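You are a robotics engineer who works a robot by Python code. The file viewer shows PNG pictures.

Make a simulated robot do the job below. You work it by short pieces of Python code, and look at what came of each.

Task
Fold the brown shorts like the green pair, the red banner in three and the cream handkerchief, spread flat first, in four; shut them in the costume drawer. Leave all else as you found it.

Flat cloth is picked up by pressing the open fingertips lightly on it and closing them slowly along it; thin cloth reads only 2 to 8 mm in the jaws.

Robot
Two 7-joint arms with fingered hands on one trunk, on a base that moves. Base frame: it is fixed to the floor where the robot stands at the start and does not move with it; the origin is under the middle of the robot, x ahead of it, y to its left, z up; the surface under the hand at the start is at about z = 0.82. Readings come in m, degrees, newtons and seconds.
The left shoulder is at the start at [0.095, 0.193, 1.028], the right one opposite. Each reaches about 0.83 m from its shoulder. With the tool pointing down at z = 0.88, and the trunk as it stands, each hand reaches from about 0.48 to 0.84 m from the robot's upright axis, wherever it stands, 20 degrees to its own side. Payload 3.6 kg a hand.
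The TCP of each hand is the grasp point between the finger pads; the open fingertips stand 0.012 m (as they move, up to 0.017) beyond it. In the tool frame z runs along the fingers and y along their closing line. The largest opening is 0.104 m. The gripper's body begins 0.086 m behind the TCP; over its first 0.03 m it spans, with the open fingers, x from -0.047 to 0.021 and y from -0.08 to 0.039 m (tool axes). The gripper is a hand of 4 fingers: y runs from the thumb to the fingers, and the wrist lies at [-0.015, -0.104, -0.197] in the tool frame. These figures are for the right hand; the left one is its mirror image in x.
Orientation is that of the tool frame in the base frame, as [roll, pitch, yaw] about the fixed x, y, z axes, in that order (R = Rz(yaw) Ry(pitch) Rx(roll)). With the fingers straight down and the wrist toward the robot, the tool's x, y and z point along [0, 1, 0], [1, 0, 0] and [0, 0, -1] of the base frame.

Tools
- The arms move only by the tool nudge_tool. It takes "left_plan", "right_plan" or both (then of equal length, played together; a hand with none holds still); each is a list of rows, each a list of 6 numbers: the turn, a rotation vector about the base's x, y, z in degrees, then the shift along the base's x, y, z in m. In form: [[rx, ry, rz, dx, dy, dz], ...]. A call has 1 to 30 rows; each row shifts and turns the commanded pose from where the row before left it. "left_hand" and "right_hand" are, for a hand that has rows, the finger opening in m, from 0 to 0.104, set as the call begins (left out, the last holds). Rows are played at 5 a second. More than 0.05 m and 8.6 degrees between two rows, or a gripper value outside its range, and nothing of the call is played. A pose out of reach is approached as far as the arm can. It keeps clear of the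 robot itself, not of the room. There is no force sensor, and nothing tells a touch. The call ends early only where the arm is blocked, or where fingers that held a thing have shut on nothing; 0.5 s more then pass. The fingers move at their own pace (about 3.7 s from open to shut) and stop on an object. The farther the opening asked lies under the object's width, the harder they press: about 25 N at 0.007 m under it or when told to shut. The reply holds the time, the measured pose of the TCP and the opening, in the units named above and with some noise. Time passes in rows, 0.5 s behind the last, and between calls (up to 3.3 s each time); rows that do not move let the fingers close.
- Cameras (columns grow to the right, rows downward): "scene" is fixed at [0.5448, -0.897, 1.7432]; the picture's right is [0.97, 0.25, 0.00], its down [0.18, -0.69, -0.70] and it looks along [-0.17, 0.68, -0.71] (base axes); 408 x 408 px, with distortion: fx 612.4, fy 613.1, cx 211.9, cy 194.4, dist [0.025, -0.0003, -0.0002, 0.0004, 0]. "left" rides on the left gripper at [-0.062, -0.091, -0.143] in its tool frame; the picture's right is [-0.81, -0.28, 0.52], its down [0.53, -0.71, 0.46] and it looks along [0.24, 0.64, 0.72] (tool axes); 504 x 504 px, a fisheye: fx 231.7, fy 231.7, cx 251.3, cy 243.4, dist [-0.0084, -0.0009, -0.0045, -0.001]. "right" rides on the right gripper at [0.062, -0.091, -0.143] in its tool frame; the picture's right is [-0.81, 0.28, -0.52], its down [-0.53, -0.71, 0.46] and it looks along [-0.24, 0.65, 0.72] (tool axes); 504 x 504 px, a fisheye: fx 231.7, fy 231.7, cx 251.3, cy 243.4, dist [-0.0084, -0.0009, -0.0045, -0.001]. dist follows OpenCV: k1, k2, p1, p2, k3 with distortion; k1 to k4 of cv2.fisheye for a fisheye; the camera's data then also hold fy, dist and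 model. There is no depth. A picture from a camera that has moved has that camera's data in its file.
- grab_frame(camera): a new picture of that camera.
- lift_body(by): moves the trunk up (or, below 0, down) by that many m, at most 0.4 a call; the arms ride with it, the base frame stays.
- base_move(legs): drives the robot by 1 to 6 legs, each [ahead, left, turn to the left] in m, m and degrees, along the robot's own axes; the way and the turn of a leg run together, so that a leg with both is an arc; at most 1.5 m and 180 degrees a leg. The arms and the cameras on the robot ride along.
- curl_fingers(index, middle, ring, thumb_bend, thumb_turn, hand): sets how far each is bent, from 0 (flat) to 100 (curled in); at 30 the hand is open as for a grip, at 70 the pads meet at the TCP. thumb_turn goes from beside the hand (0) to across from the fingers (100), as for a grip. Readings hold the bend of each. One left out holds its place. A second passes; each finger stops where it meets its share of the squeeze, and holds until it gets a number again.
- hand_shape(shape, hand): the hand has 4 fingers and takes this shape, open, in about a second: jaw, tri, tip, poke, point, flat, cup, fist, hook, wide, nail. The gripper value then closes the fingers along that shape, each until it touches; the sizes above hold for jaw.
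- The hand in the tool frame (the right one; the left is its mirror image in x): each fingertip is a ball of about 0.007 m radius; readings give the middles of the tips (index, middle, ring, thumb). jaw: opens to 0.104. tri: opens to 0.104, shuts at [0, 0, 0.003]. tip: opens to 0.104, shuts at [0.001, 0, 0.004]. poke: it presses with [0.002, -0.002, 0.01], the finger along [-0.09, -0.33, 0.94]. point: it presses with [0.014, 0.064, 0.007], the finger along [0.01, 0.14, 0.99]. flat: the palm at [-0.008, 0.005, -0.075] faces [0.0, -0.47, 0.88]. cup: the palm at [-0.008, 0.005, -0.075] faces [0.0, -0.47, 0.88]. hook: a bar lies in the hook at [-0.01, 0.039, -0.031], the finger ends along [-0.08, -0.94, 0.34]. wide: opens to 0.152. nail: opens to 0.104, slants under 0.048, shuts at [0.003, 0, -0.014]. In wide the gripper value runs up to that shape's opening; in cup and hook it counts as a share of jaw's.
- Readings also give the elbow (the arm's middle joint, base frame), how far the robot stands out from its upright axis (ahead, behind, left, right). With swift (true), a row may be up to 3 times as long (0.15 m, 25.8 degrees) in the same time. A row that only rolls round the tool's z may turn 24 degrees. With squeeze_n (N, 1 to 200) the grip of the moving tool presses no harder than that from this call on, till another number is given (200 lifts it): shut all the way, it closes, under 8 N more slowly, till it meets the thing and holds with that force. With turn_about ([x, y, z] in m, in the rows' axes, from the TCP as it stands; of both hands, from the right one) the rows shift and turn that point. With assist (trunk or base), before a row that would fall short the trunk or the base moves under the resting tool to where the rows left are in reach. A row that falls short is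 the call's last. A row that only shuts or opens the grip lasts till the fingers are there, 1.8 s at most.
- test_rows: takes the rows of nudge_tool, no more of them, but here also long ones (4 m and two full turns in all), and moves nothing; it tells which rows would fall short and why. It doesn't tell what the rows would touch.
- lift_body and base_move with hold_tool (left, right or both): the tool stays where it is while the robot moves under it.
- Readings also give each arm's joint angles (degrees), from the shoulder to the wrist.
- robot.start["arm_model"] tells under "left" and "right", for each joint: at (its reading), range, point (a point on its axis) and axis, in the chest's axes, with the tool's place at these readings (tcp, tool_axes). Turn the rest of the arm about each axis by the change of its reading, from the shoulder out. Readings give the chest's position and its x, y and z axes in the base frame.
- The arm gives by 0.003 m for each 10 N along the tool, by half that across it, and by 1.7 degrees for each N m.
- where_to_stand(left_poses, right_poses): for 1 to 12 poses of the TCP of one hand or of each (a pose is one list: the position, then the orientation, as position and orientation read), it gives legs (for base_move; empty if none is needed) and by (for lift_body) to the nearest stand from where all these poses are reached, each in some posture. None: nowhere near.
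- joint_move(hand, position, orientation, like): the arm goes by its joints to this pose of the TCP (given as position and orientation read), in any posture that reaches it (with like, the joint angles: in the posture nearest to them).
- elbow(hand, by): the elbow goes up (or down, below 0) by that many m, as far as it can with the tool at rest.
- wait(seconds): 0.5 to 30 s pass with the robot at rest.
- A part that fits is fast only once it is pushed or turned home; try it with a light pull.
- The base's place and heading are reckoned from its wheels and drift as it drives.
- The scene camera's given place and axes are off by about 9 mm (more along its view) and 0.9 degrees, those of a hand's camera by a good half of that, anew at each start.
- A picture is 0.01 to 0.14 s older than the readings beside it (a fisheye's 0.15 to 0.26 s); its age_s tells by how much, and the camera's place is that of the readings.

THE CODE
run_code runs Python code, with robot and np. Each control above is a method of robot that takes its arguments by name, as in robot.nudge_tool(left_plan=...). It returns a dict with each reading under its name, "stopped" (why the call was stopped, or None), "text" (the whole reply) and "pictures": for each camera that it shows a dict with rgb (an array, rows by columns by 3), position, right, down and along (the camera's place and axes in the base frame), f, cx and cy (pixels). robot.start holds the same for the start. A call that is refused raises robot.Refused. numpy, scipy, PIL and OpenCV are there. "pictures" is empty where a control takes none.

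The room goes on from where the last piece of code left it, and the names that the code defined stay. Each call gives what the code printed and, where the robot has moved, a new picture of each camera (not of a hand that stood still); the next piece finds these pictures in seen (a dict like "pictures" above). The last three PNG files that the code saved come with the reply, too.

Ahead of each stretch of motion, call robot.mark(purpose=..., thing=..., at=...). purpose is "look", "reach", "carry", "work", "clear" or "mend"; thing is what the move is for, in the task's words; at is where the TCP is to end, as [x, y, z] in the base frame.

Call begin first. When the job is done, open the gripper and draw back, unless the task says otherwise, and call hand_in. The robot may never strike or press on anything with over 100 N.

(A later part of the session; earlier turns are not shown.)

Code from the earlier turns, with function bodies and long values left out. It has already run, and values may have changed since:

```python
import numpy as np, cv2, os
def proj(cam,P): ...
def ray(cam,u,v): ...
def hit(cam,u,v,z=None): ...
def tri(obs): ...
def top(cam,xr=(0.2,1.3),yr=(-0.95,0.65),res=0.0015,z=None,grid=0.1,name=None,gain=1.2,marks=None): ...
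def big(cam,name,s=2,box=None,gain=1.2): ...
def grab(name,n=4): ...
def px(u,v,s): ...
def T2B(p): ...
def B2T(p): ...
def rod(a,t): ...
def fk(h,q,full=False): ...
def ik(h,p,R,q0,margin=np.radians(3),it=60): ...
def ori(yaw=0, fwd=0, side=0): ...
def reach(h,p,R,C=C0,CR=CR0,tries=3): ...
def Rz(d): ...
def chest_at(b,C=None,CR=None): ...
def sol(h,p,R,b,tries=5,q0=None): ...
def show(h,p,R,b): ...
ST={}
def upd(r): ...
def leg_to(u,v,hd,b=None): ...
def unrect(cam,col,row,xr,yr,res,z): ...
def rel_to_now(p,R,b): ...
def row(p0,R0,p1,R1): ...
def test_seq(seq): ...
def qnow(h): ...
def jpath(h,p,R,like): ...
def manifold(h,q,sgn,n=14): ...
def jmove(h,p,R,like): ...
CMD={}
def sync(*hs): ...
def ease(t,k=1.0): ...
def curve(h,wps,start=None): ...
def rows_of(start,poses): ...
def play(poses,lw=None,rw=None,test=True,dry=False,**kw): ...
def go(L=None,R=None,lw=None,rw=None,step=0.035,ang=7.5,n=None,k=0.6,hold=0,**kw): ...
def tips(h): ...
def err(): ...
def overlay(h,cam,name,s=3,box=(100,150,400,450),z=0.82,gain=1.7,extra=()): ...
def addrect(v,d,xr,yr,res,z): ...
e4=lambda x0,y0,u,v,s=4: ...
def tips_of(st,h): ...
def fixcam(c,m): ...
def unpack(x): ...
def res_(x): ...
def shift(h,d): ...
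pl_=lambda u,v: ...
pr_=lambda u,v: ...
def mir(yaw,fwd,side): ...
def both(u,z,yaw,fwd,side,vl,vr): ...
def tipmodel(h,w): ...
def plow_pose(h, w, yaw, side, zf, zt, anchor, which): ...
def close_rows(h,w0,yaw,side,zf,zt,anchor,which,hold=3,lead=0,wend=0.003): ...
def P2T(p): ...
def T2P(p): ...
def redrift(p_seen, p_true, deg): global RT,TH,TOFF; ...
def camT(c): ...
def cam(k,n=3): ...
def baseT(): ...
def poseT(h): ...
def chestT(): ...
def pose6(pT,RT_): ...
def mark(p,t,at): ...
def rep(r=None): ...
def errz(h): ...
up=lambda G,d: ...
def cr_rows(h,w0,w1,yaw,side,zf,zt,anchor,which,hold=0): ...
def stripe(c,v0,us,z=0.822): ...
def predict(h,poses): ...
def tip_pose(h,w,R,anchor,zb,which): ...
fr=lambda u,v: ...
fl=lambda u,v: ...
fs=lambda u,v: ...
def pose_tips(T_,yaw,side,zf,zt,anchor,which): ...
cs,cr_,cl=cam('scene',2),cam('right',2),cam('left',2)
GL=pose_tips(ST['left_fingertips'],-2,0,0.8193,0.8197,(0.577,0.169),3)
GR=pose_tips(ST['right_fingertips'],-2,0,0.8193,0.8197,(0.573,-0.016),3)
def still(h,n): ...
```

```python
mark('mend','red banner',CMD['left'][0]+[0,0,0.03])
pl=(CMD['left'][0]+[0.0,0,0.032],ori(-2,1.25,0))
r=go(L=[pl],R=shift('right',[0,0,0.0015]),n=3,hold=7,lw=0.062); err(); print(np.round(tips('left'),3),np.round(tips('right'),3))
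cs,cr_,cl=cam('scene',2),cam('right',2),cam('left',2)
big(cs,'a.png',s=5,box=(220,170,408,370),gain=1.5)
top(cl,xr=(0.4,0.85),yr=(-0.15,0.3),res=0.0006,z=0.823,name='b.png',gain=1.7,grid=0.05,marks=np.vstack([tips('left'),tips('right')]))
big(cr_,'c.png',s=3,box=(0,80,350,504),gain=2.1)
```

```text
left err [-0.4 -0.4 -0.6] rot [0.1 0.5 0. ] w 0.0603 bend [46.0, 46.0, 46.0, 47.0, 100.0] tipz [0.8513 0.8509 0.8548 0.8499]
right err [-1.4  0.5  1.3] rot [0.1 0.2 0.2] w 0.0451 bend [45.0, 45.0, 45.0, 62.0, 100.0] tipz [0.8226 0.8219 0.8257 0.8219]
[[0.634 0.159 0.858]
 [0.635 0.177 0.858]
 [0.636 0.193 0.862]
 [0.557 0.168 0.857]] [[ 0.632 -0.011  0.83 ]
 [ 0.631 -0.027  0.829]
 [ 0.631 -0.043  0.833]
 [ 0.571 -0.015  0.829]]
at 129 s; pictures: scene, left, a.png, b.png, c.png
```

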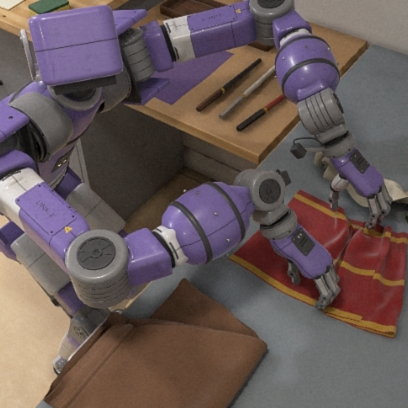

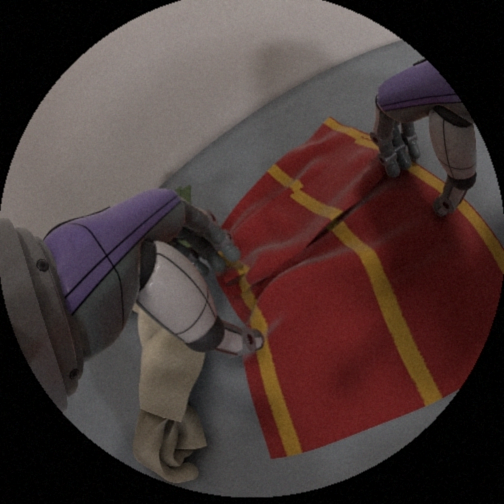

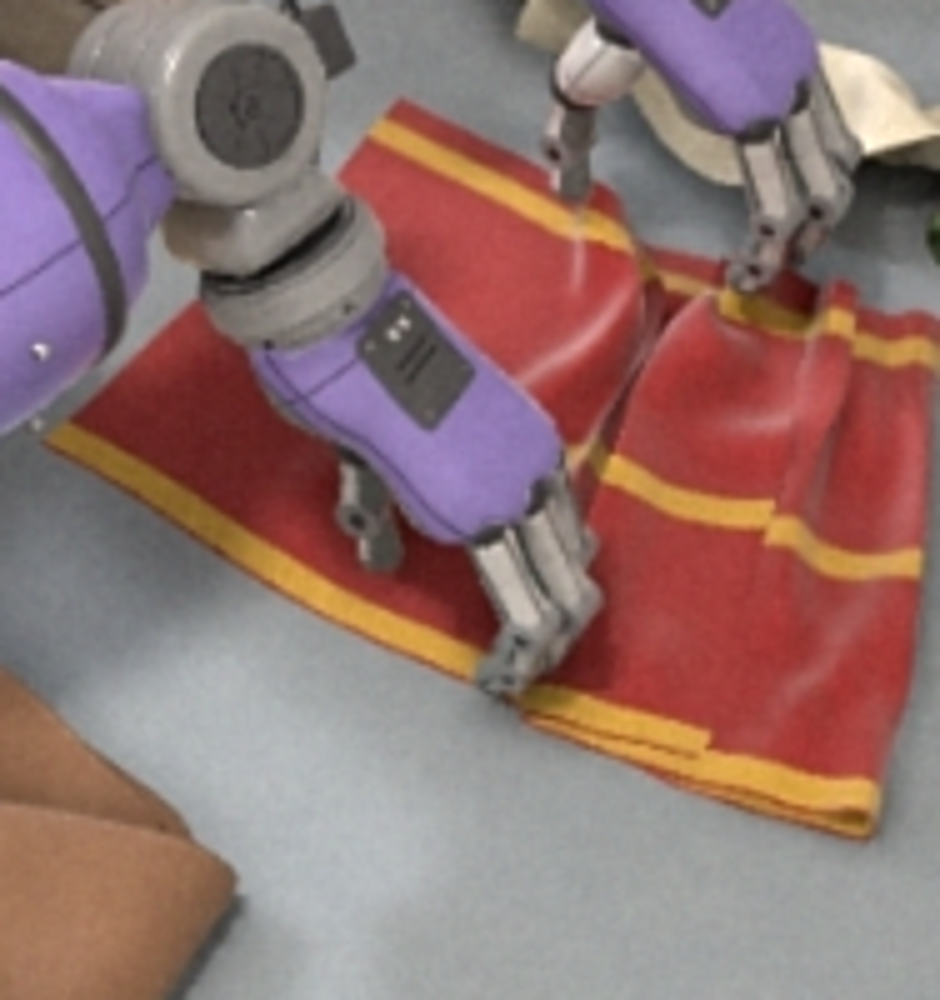

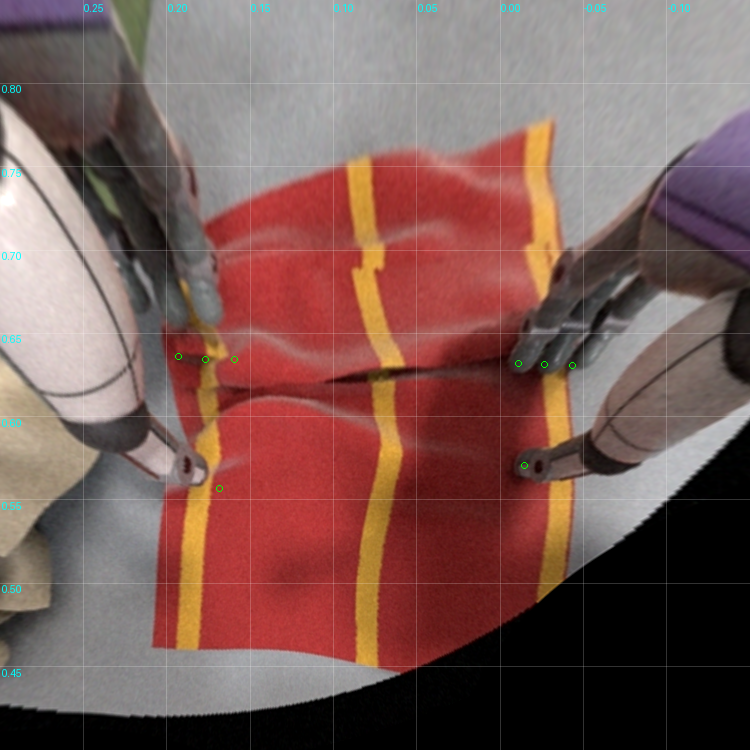

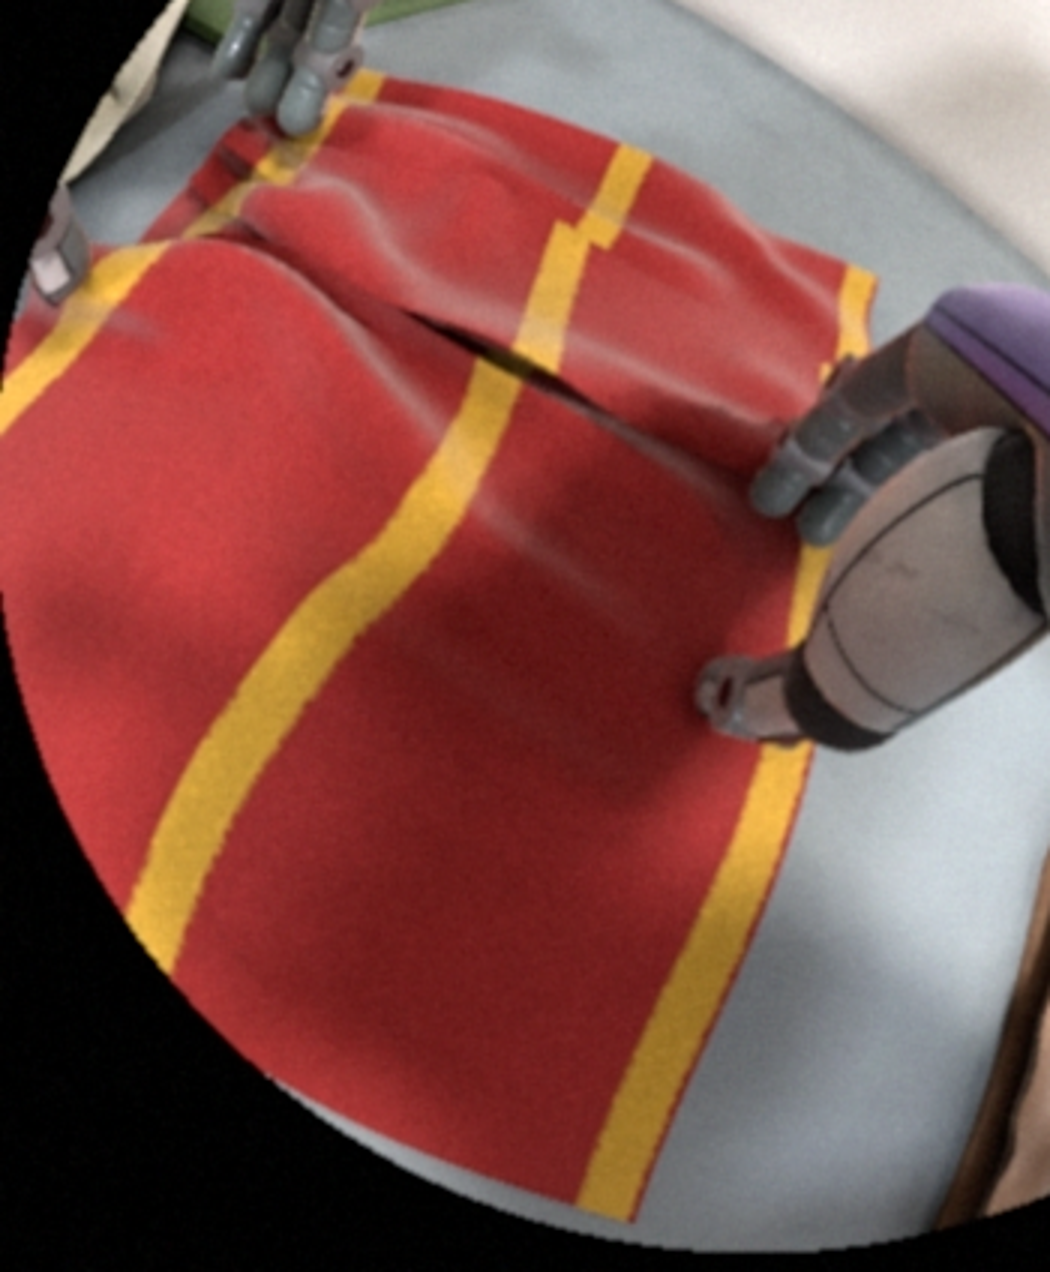

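```python
fs=lambda u,v:e4(220,170,u,v,5); fr=lambda u,v:e4(0,80,u,v,3)
for n,a,b in [('crest',(622,240),(150,250)),('valley',(668,280),(222,212)),('doubled',(722,305),(262,182))]:
    print(n,tri([(cs,*fs(*a)),(cr_,*fr(*b))]))
print(hit(cs,*fs(378,122),0.822))
big(cl,'a.png',s=7,box=(200,220,330,380),gain=2.0)
```

```text
crest (array([0.5737055 , 0.15606988, 0.85451739]), [0.0027139244128226124, 0.0027144819781553496])
valley (array([0.59631009, 0.15281576, 0.84990826]), [0.0014275283710916934, 0.0014288663099314366])
doubled (array([0.61755637, 0.15934482, 0.84254438]), [0.0014361771111237897, 0.00143755379862594])
[0.4484972  0.19330495 0.822     ]
at 129 s; pictures: a.png
```

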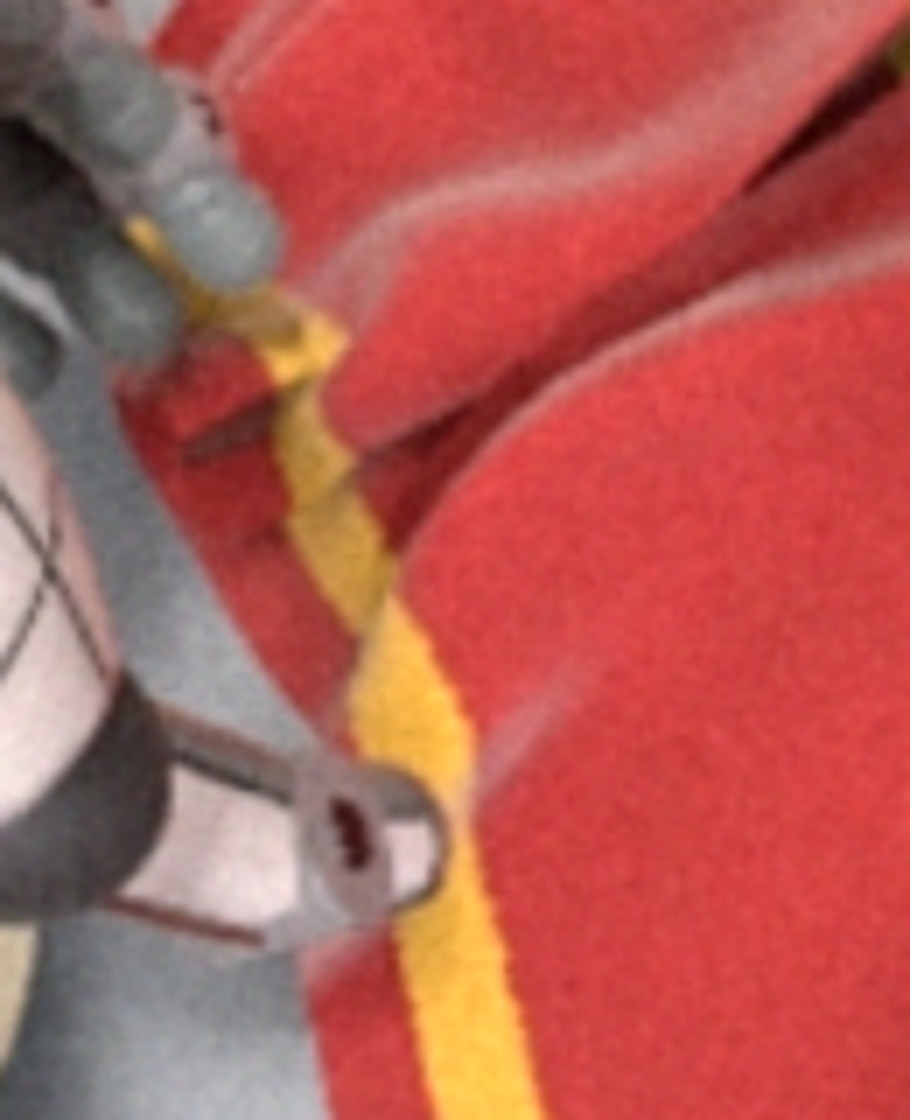

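```python
mark('work','red banner',CMD['right'][0])
r=play({'right':still('right',10)},rw=0.0); err(); print(np.round(tips('right'),3))
cs,cr_,cl=cam('scene',2),cam('right',1),cam('left',1)
big(cs,'a.png',s=5,box=(220,170,408,370),gain=1.5)
big(cl,'b.png',s=3,box=(170,100,504,480),gain=2.0)
big(cr_,'c.png',s=3,box=(0,80,350,504),gain=2.1)
```

```text
left err [-0.3 -0.3 -0.7] rot [0.1 0.5 0. ] w 0.0603 bend [46.0, 46.0, 46.0, 47.0, 100.0] tipz [0.8512 0.8508 0.8547 0.8498]
right err [-1.7  0.5  0.2] rot [0.1 0.2 0.2] w 0.0 bend [71.0, 72.0, 72.0, 66.0, 100.0] tipz [0.822  0.8216 0.8244 0.8234]
[[ 0.592 -0.009  0.829]
 [ 0.59  -0.027  0.829]
 [ 0.589 -0.043  0.831]
 [ 0.58  -0.015  0.83 ]]
at 134 s; pictures: scene, right, a.png, b.png, c.png
```

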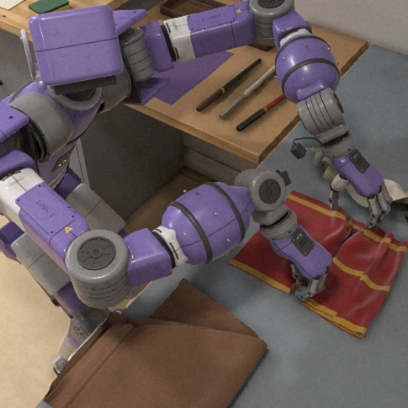

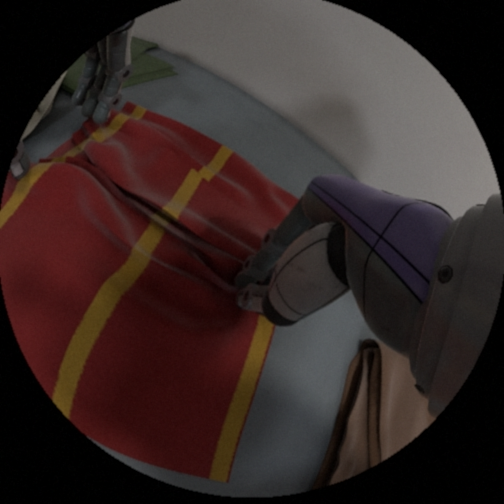

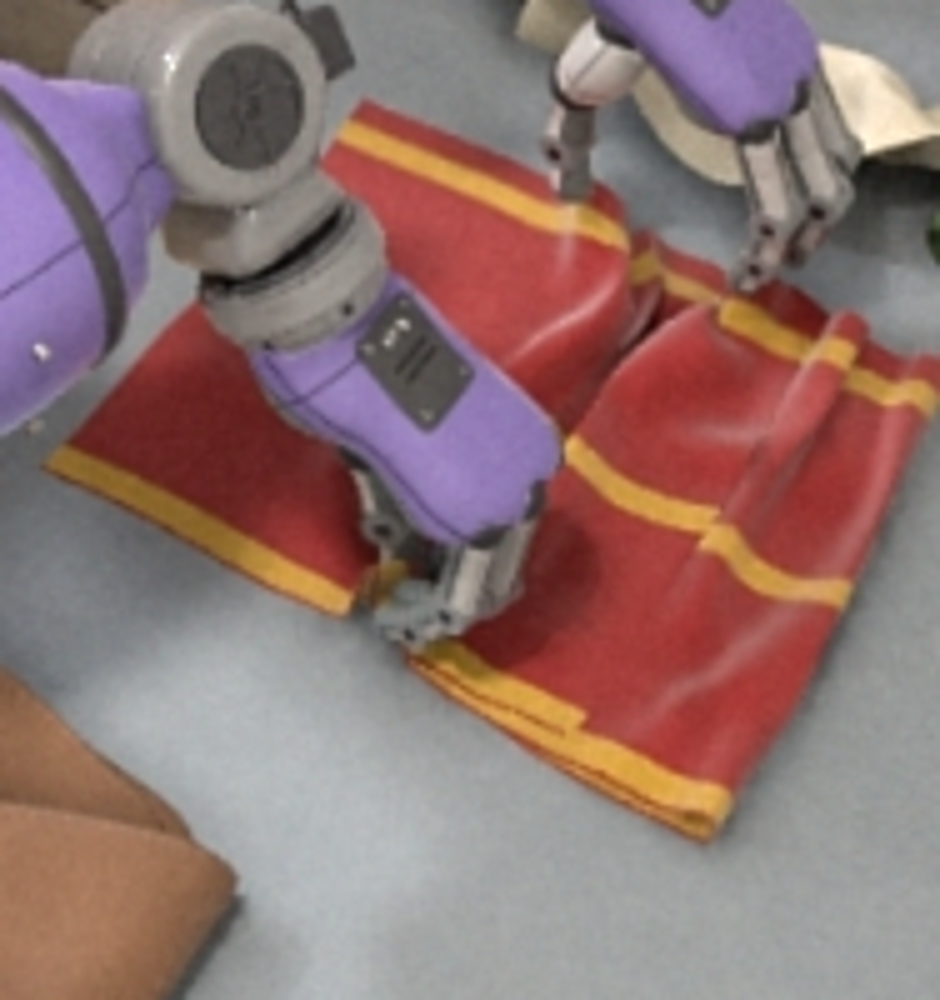

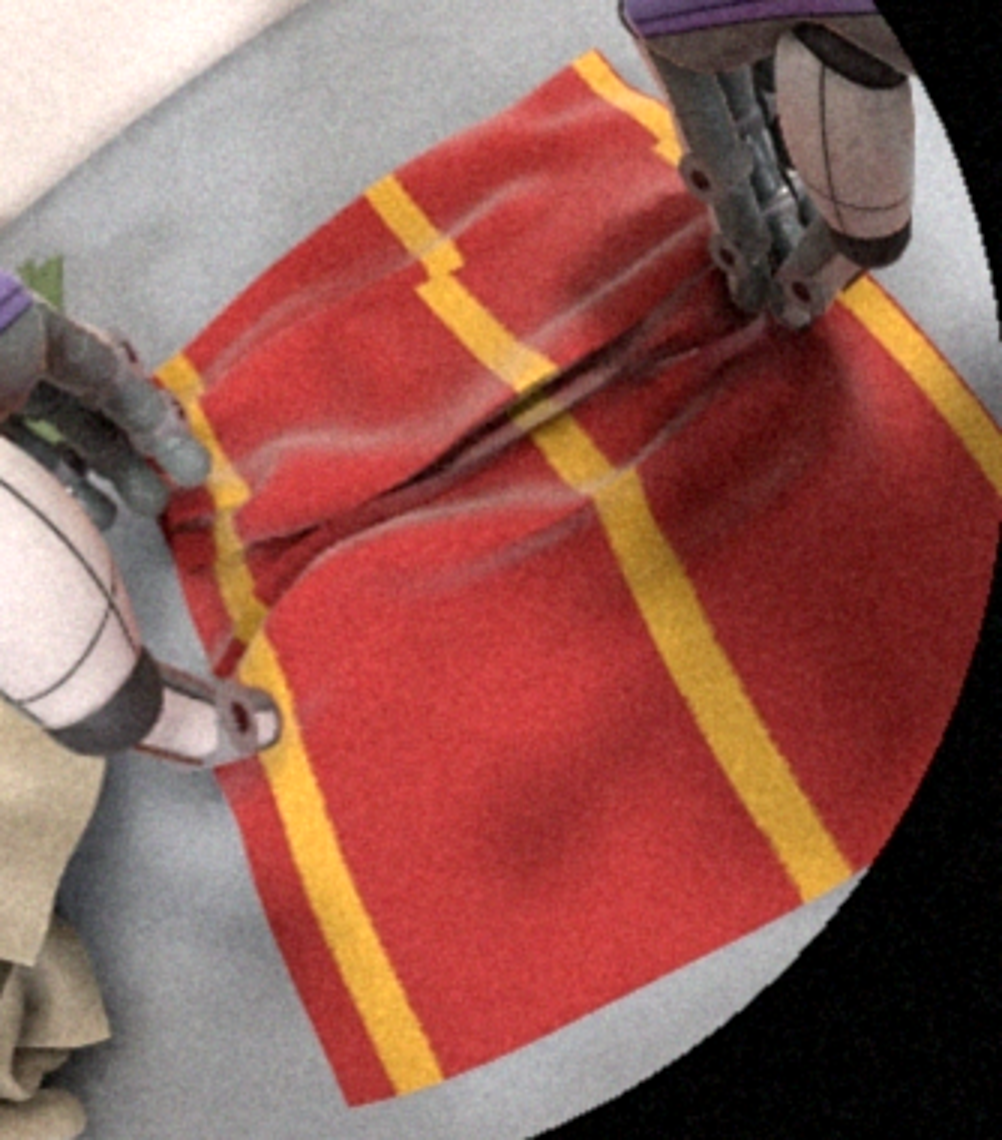

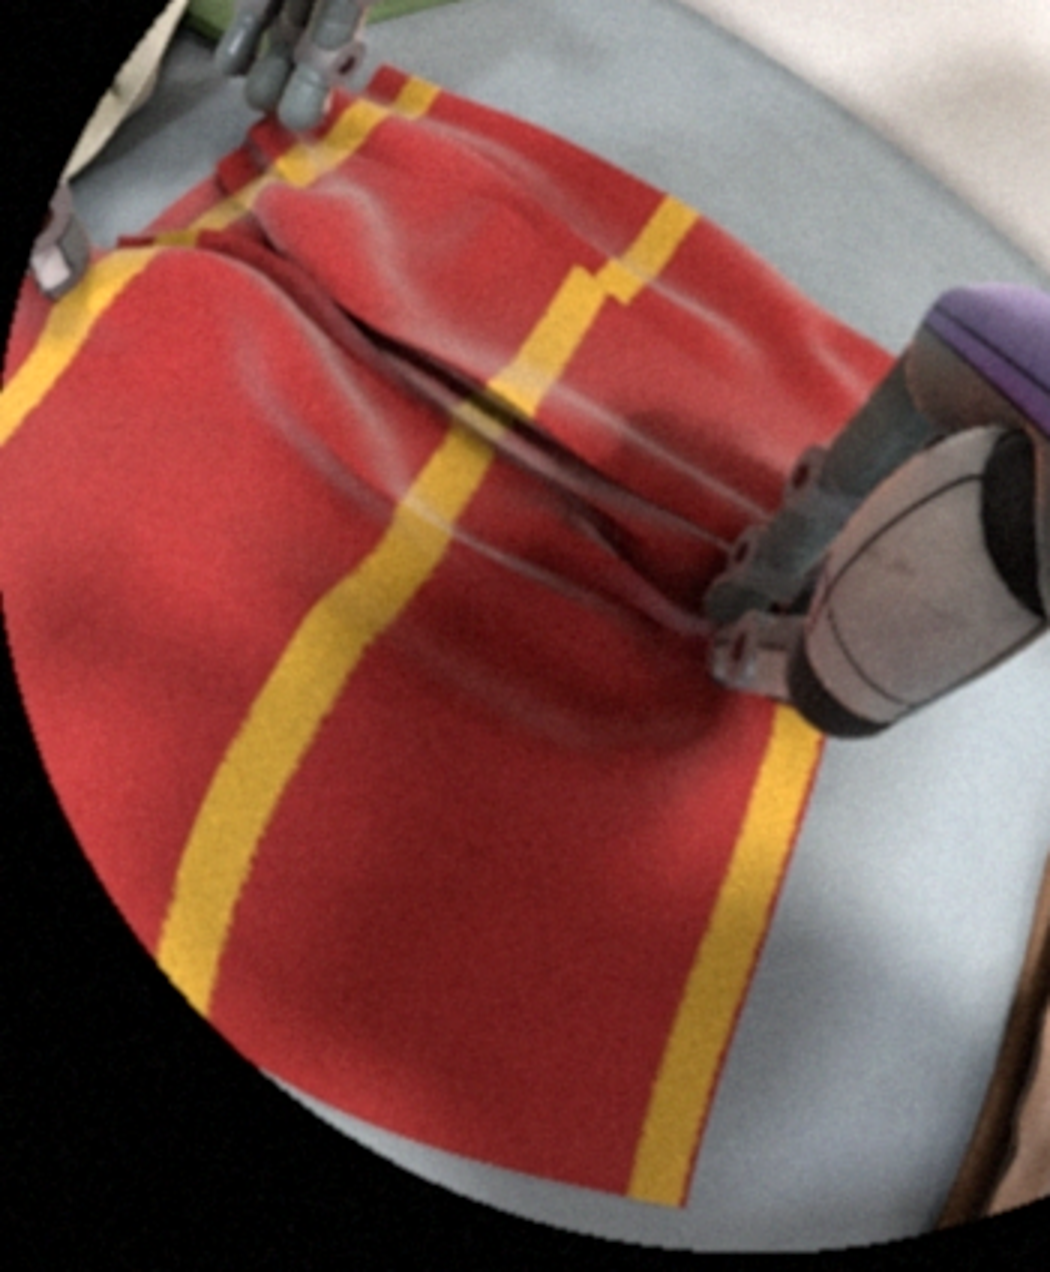

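```python
fs=lambda u,v:e4(220,170,u,v,5); fr=lambda u,v:e4(0,80,u,v,3); fl=lambda u,v:e4(170,100,u,v,3)
for n,a,b,c in [('crest1',(612,236),(130,258),(258,655)),('ridge2',(646,260),(178,238),(250,612)),('doubled',(714,300),(240,202),(232,562))]:
    print(n,tri([(cl,*fl(*c)),(cr_,*fr(*b))]),np.round(tri([(cs,*fs(*a)),(cl,*fl(*c)),(cr_,*fr(*b))])[0],3))
print('near L',hit(cl,*fl(350,1105),0.822),'near R',hit(cr_,*fr(686,1207),0.822))
big(cam('left',6),'a.png',s=9,box=(210,255,300,350),gain=2.2); big(cam('scene',6),'b.png',s=12,box=(320,195,390,255),gain=1.5)
```

```text
crest1 (array([0.57729615, 0.16890425, 0.83899246]), [0.0013572114170826645, 0.0013572674472989213]) [0.57  0.161 0.852]
ridge2 (array([0.59503797, 0.17000494, 0.83082633]), [0.0010026244874952054, 0.0010026838186980916]) [0.585 0.161 0.847]
doubled (array([0.62161656, 0.17345257, 0.82164369]), [0.0008882780247557618, 0.0008883245321568161]) [0.613 0.167 0.834]
near L [0.44939386 0.1998413  0.822     ] near R [ 0.43991669 -0.04786199  0.822     ]
at 134 s; pictures: a.png, b.png
```

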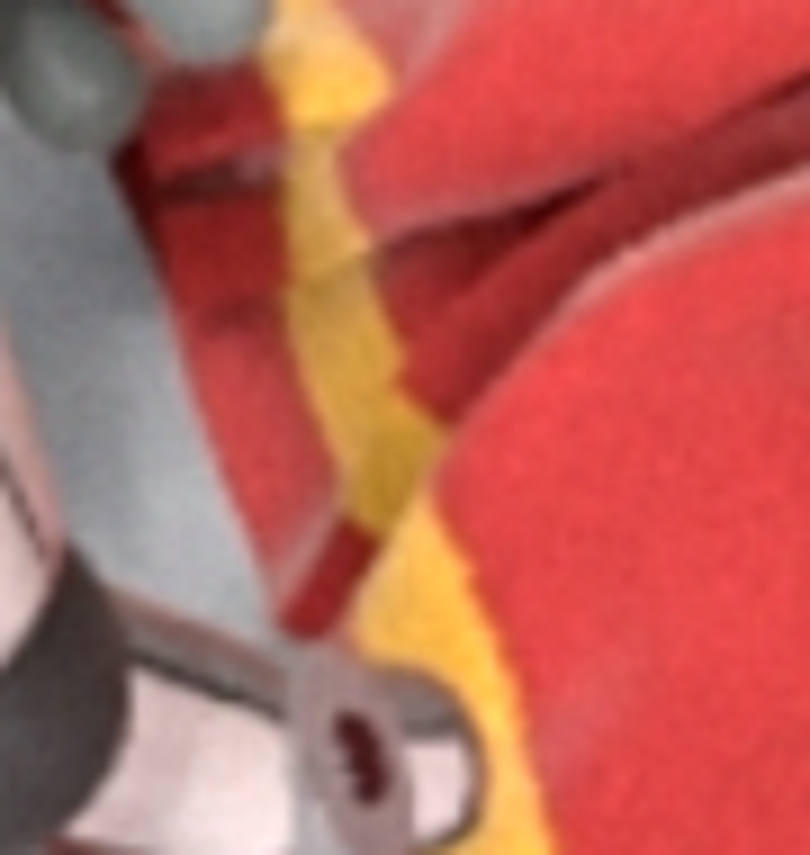

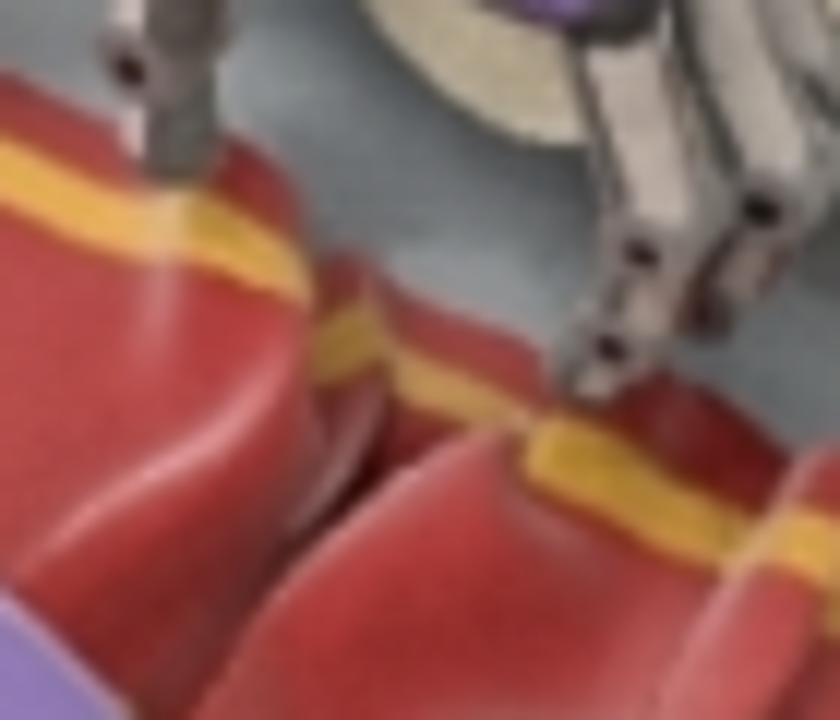

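```python
R_=ori(-2,2,0)
P=[tip_pose('left',0.021,R_,(u,0.165),z,3) for u,z in [(0.589,0.852)]*8+[(0.589,0.845),(0.586,0.836),(0.581,0.828),(0.577,0.823),(0.576,0.8206)]]
mark('reach','red banner',P[-1][0])
r=play({'left':P},lw=0.021); err(); print(np.round(tips('left'),3))
big(cam('left',2),'a.png',s=5,box=(170,220,370,400),gain=2.2); big(cam('scene',3),'b.png',s=10,box=(310,185,400,265),gain=1.5); big(cam('right',2),'c.png',s=6,box=(0,90,170,230),gain=2.2)
```

```text
left err [ 0.1 -0.   2.2] rot [0.2 0.1 0. ] w 0.02 bend [62.0, 62.0, 62.0, 62.0, 100.0] tipz [0.8232 0.823  0.8273 0.8227]
right err [-1.7  0.5  0.2] rot [0.1 0.2 0.2] w 0.0 bend [71.0, 72.0, 72.0, 66.0, 100.0] tipz [0.821  0.8216 0.8244 0.8234]
[[0.612 0.158 0.83 ]
 [0.612 0.175 0.83 ]
 [0.613 0.192 0.834]
 [0.577 0.166 0.83 ]]
at 137 s; pictures: scene, left, a.png, b.png, c.png
```

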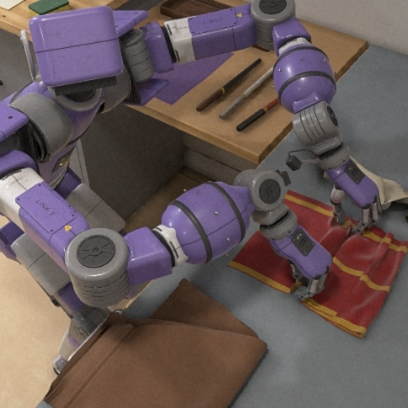

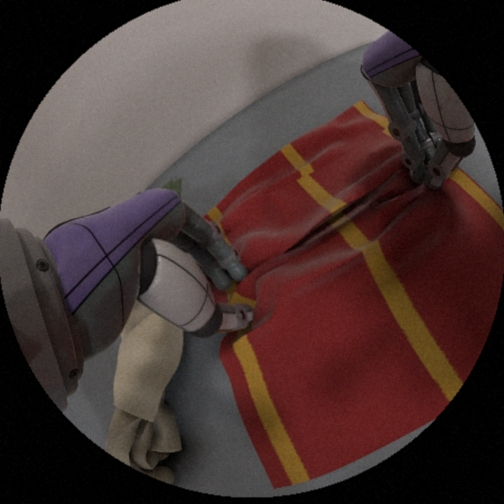

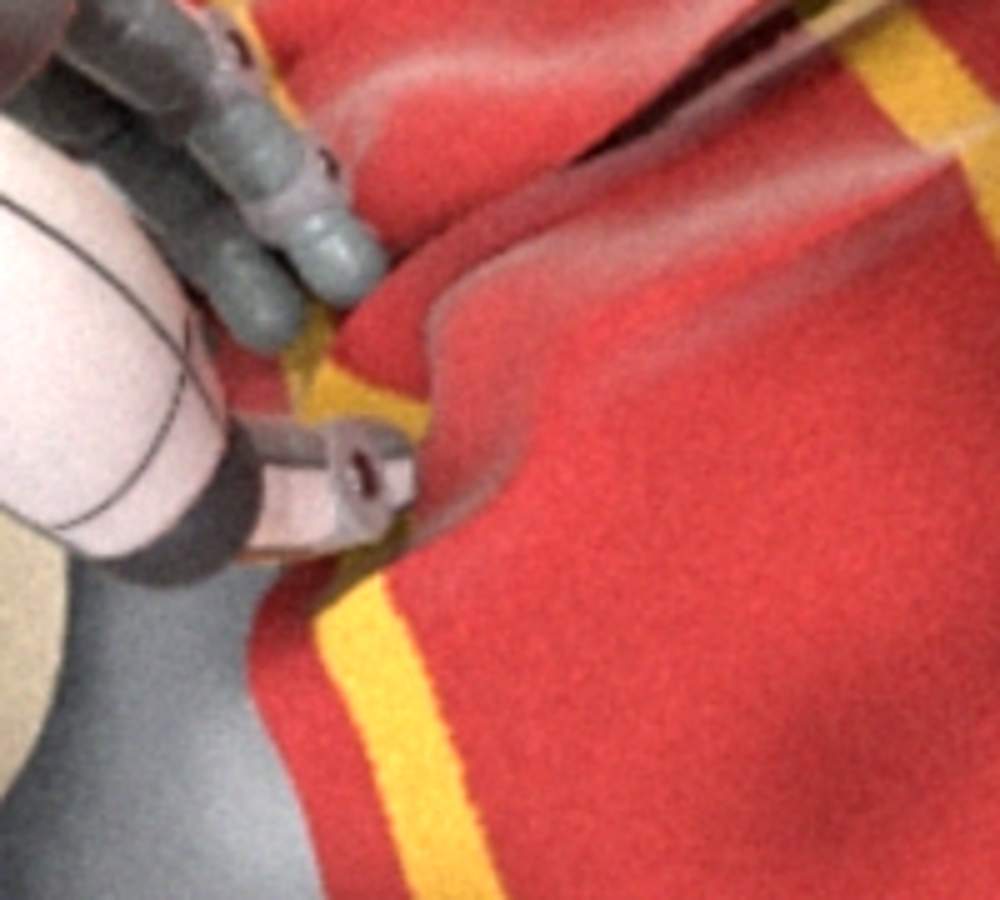

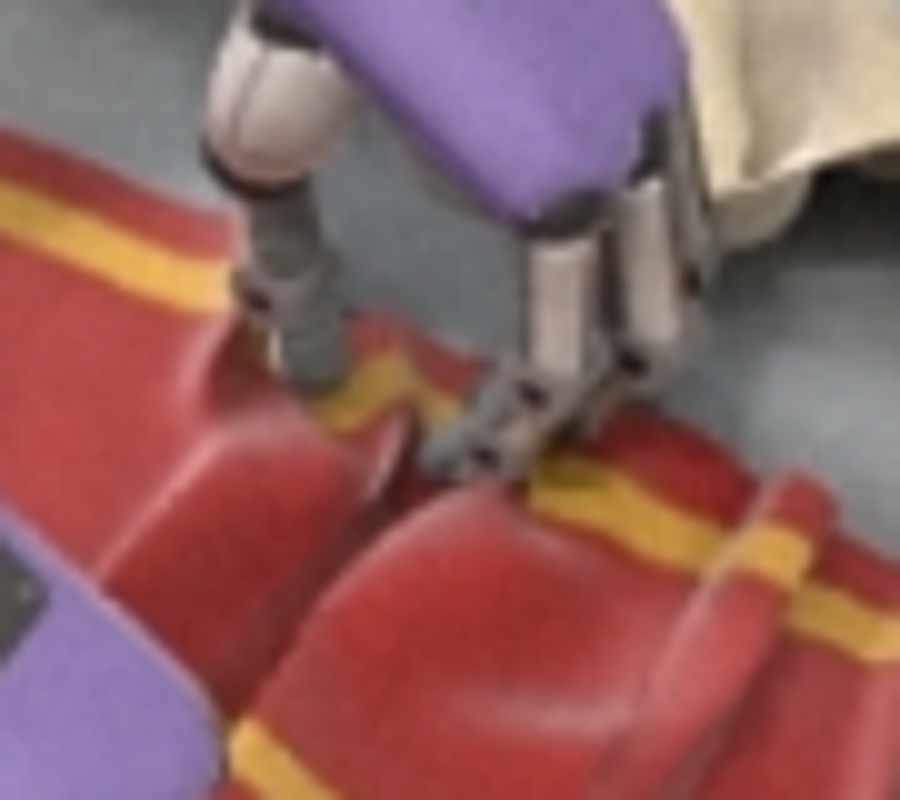

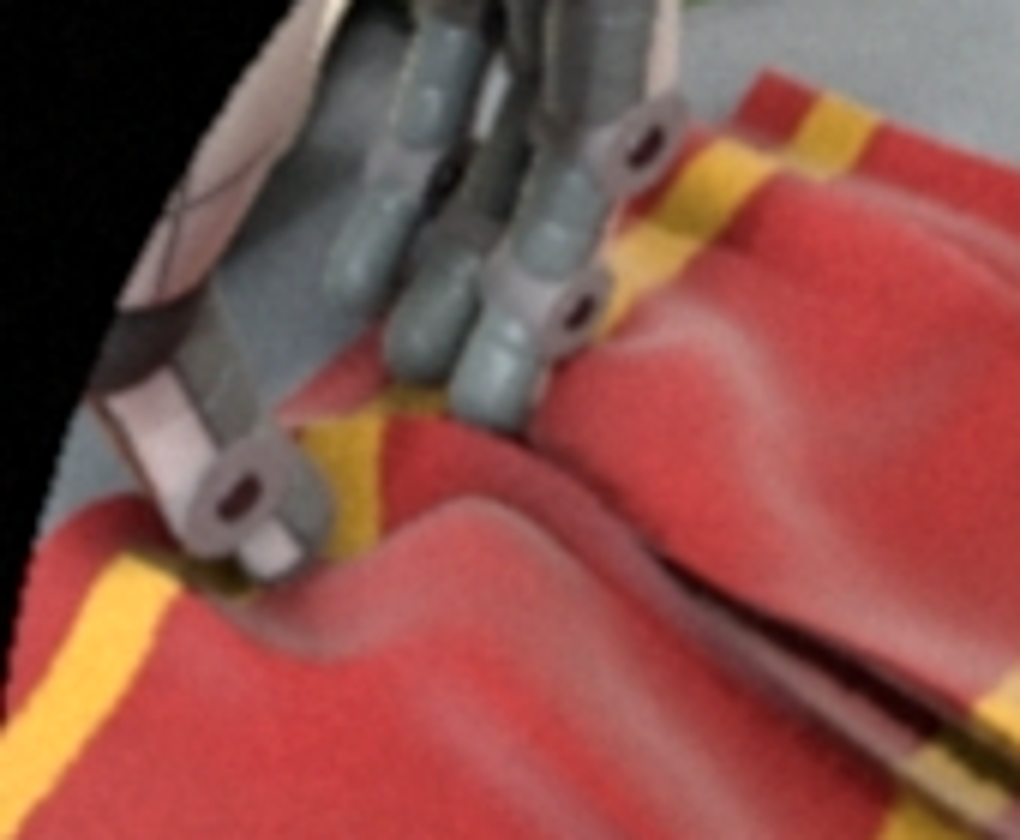

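```python
r=go(L=shift('left',[0,0,0.0008]),n=1,hold=5,lw=0.0); err()
bl,br=0.150,-0.034
W=[([0.594,0.165,0.87],ori(-1,5,0),[0.59,-0.016,0.87],ori(-1,5,0))]+[([u,l,z],ori(0,f,0),[u,r_,z],ori(0,f,0)) for u,z,f,l,r_ in [(0.62,0.97,15,0.16,-0.023),(0.67,1.1,32,0.152,-0.032),(0.72,1.235,50,bl,br)]]
mark('work','red banner',W[-1][2])
r=go(L=[w[:2] for w in W],R=[w[2:] for w in W],step=0.035); rep(r)
```

```text
left err [-0.4 -0.2  2.6] rot [ 0.1 -0.  -0. ] w 0.0 bend [68.0, 72.0, 72.0, 70.0, 100.0] tipz [0.8226 0.8247 0.8278 0.823 ]
right err [-1.9  0.5  0.2] rot [0.1 0.2 0.2] w 0.0 bend [71.0, 72.0, 72.0, 66.0, 100.0] tipz [0.821  0.8216 0.8244 0.8234]
t 143.4 base [-0.039 -0.026  0.3  ] chest [ 0.04  -0.027  1.041] bow 36.4
left [0.72   0.1507 1.2343] z [ 0.76  0.   -0.64] y [0.64 0.   0.76] w 0.0 q [154.4, 35.1, -87.4, 74.4, 44.6, -50.0, 55.3] elb [0.29 0.32 1.16]
right [ 0.7184 -0.0341  1.234 ] z [ 0.76 -0.   -0.65] y [0.65 0.   0.76] w 0.0 q [149.3, 12.4, -77.4, 65.2, 31.6, -63.5, 60.4] elb [ 0.34 -0.26  1.16]
at 143 s; pictures: scene, right, left
```

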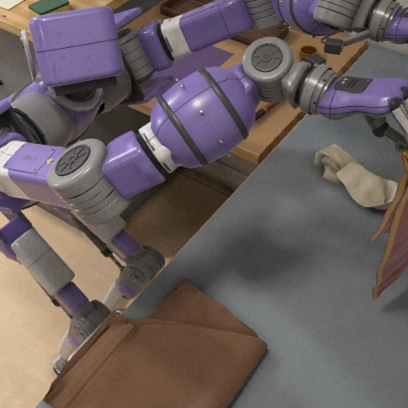

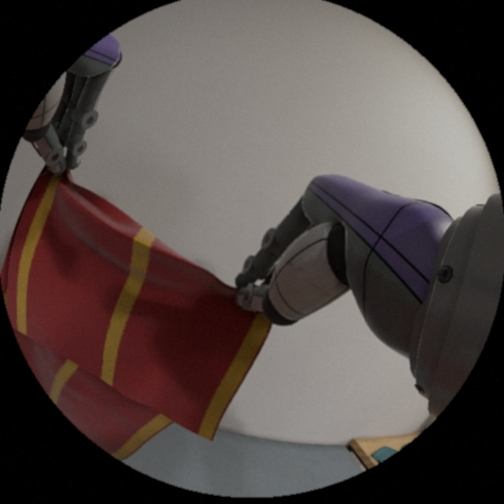

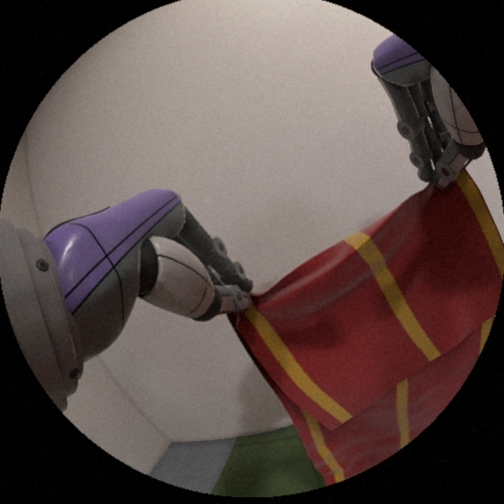

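```python
cs,cr_,cl=cam('scene',3),cam('right',3),cam('left',3)
big(cs,'a.png',s=5,box=(320,110,408,330),gain=1.6)
def on_u(c,u,v,U): d=ray(c,u,v); return c['position']+d*(U-c['position'][0])/d[0]
print('short R',tri([(cs,372,239),(cr_,213,440)]))
print('short mid',tri([(cl,434,357),(cr_,107,383)]),'short L',tri([(cl,343,422),(cr_,22,331)]))
print('long R',[np.round(on_u(cs,375,300,U),3) for U in (0.70,0.72,0.74)])
big(cr_,'b.png',s=3,box=(0,150,300,504),gain=2.2)
```

```text
short R (array([ 0.68750015, -0.07616957,  1.09246739]), [0.002832454027608486, 0.002832582853732544])
short mid (array([0.73871738, 0.02673664, 1.05518863]), [0.0020158229822332665, 0.002015598823173505]) short L (array([0.7466626 , 0.15096198, 1.02418004]), [0.00028499701524925064, 0.0002871286352248731])
long R [array([0.7  , 0.033, 0.826]), array([ 0.72 , -0.081,  0.978]), array([ 0.74 , -0.196,  1.13 ])]
at 145 s; pictures: a.png, b.png
```

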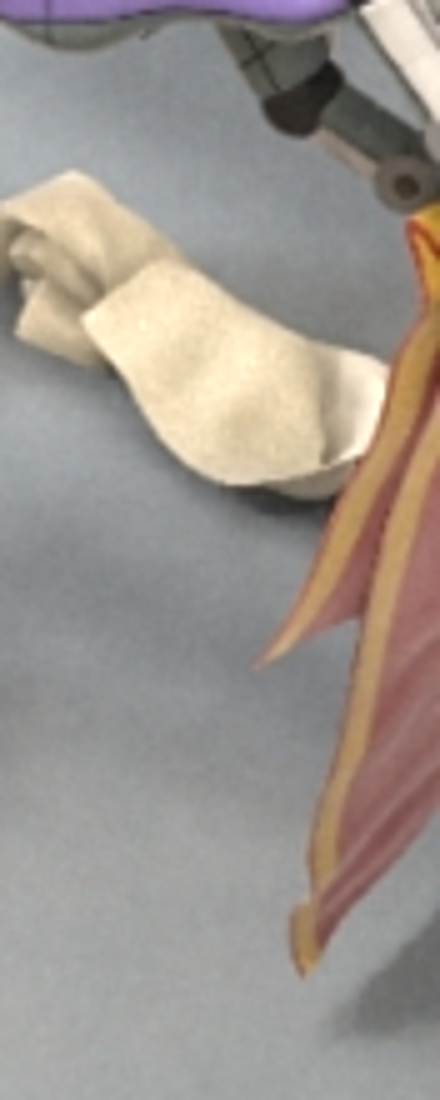

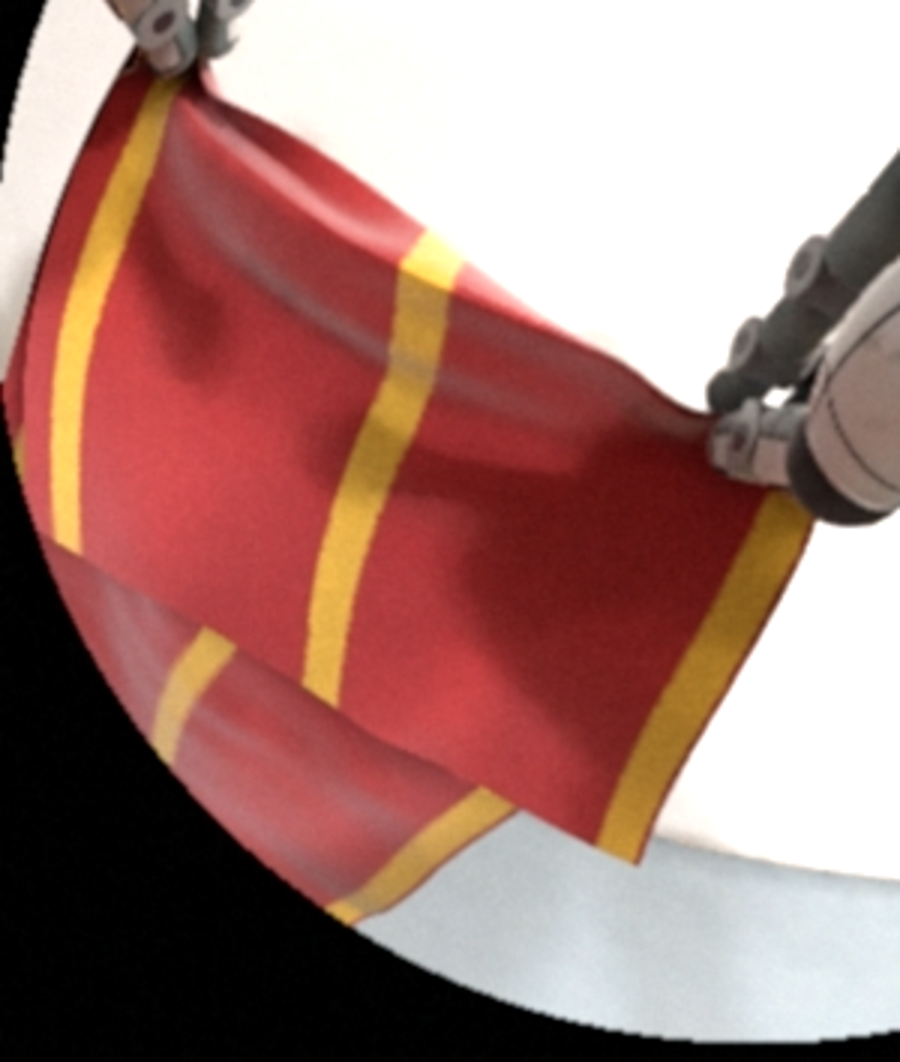

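```python
W=[both(0.70,1.225,0,22,0,bl,br)]
r=go(L=[w[0] for w in W],R=[w[1] for w in W],step=0.02,ang=5); rep(r)
cs,cr_,cl=cam('scene',3),cam('right',3),cam('left',3)
big(cs,'a.png',s=5,box=(300,110,408,330),gain=1.6); big(cr_,'b.png',s=4,box=(0,230,260,500),gain=2.4); big(cl,'c.png',s=4,box=(240,230,504,500),gain=2.2)
```

```text
t 147.3 base [-0.039 -0.026  0.3  ] chest [ 0.041 -0.026  1.041] bow 36.4
left [0.7    0.1505 1.2238] z [ 0.37 -0.   -0.93] y [0.93 0.   0.37] w 0.0 q [158.3, 18.6, -78.7, 40.3, 71.8, -72.0, 21.8] elb [0.31 0.24 1.19]
right [ 0.7009 -0.0335  1.2242] z [ 0.42 -0.   -0.91] y [ 0.91 -0.    0.42] w 0.0 q [156.6, -3.1, -69.4, 29.4, 55.0, -72.9, 32.3] elb [ 0.32 -0.17  1.19]
at 149 s; pictures: scene, right, left, a.png, b.png, c.png
```

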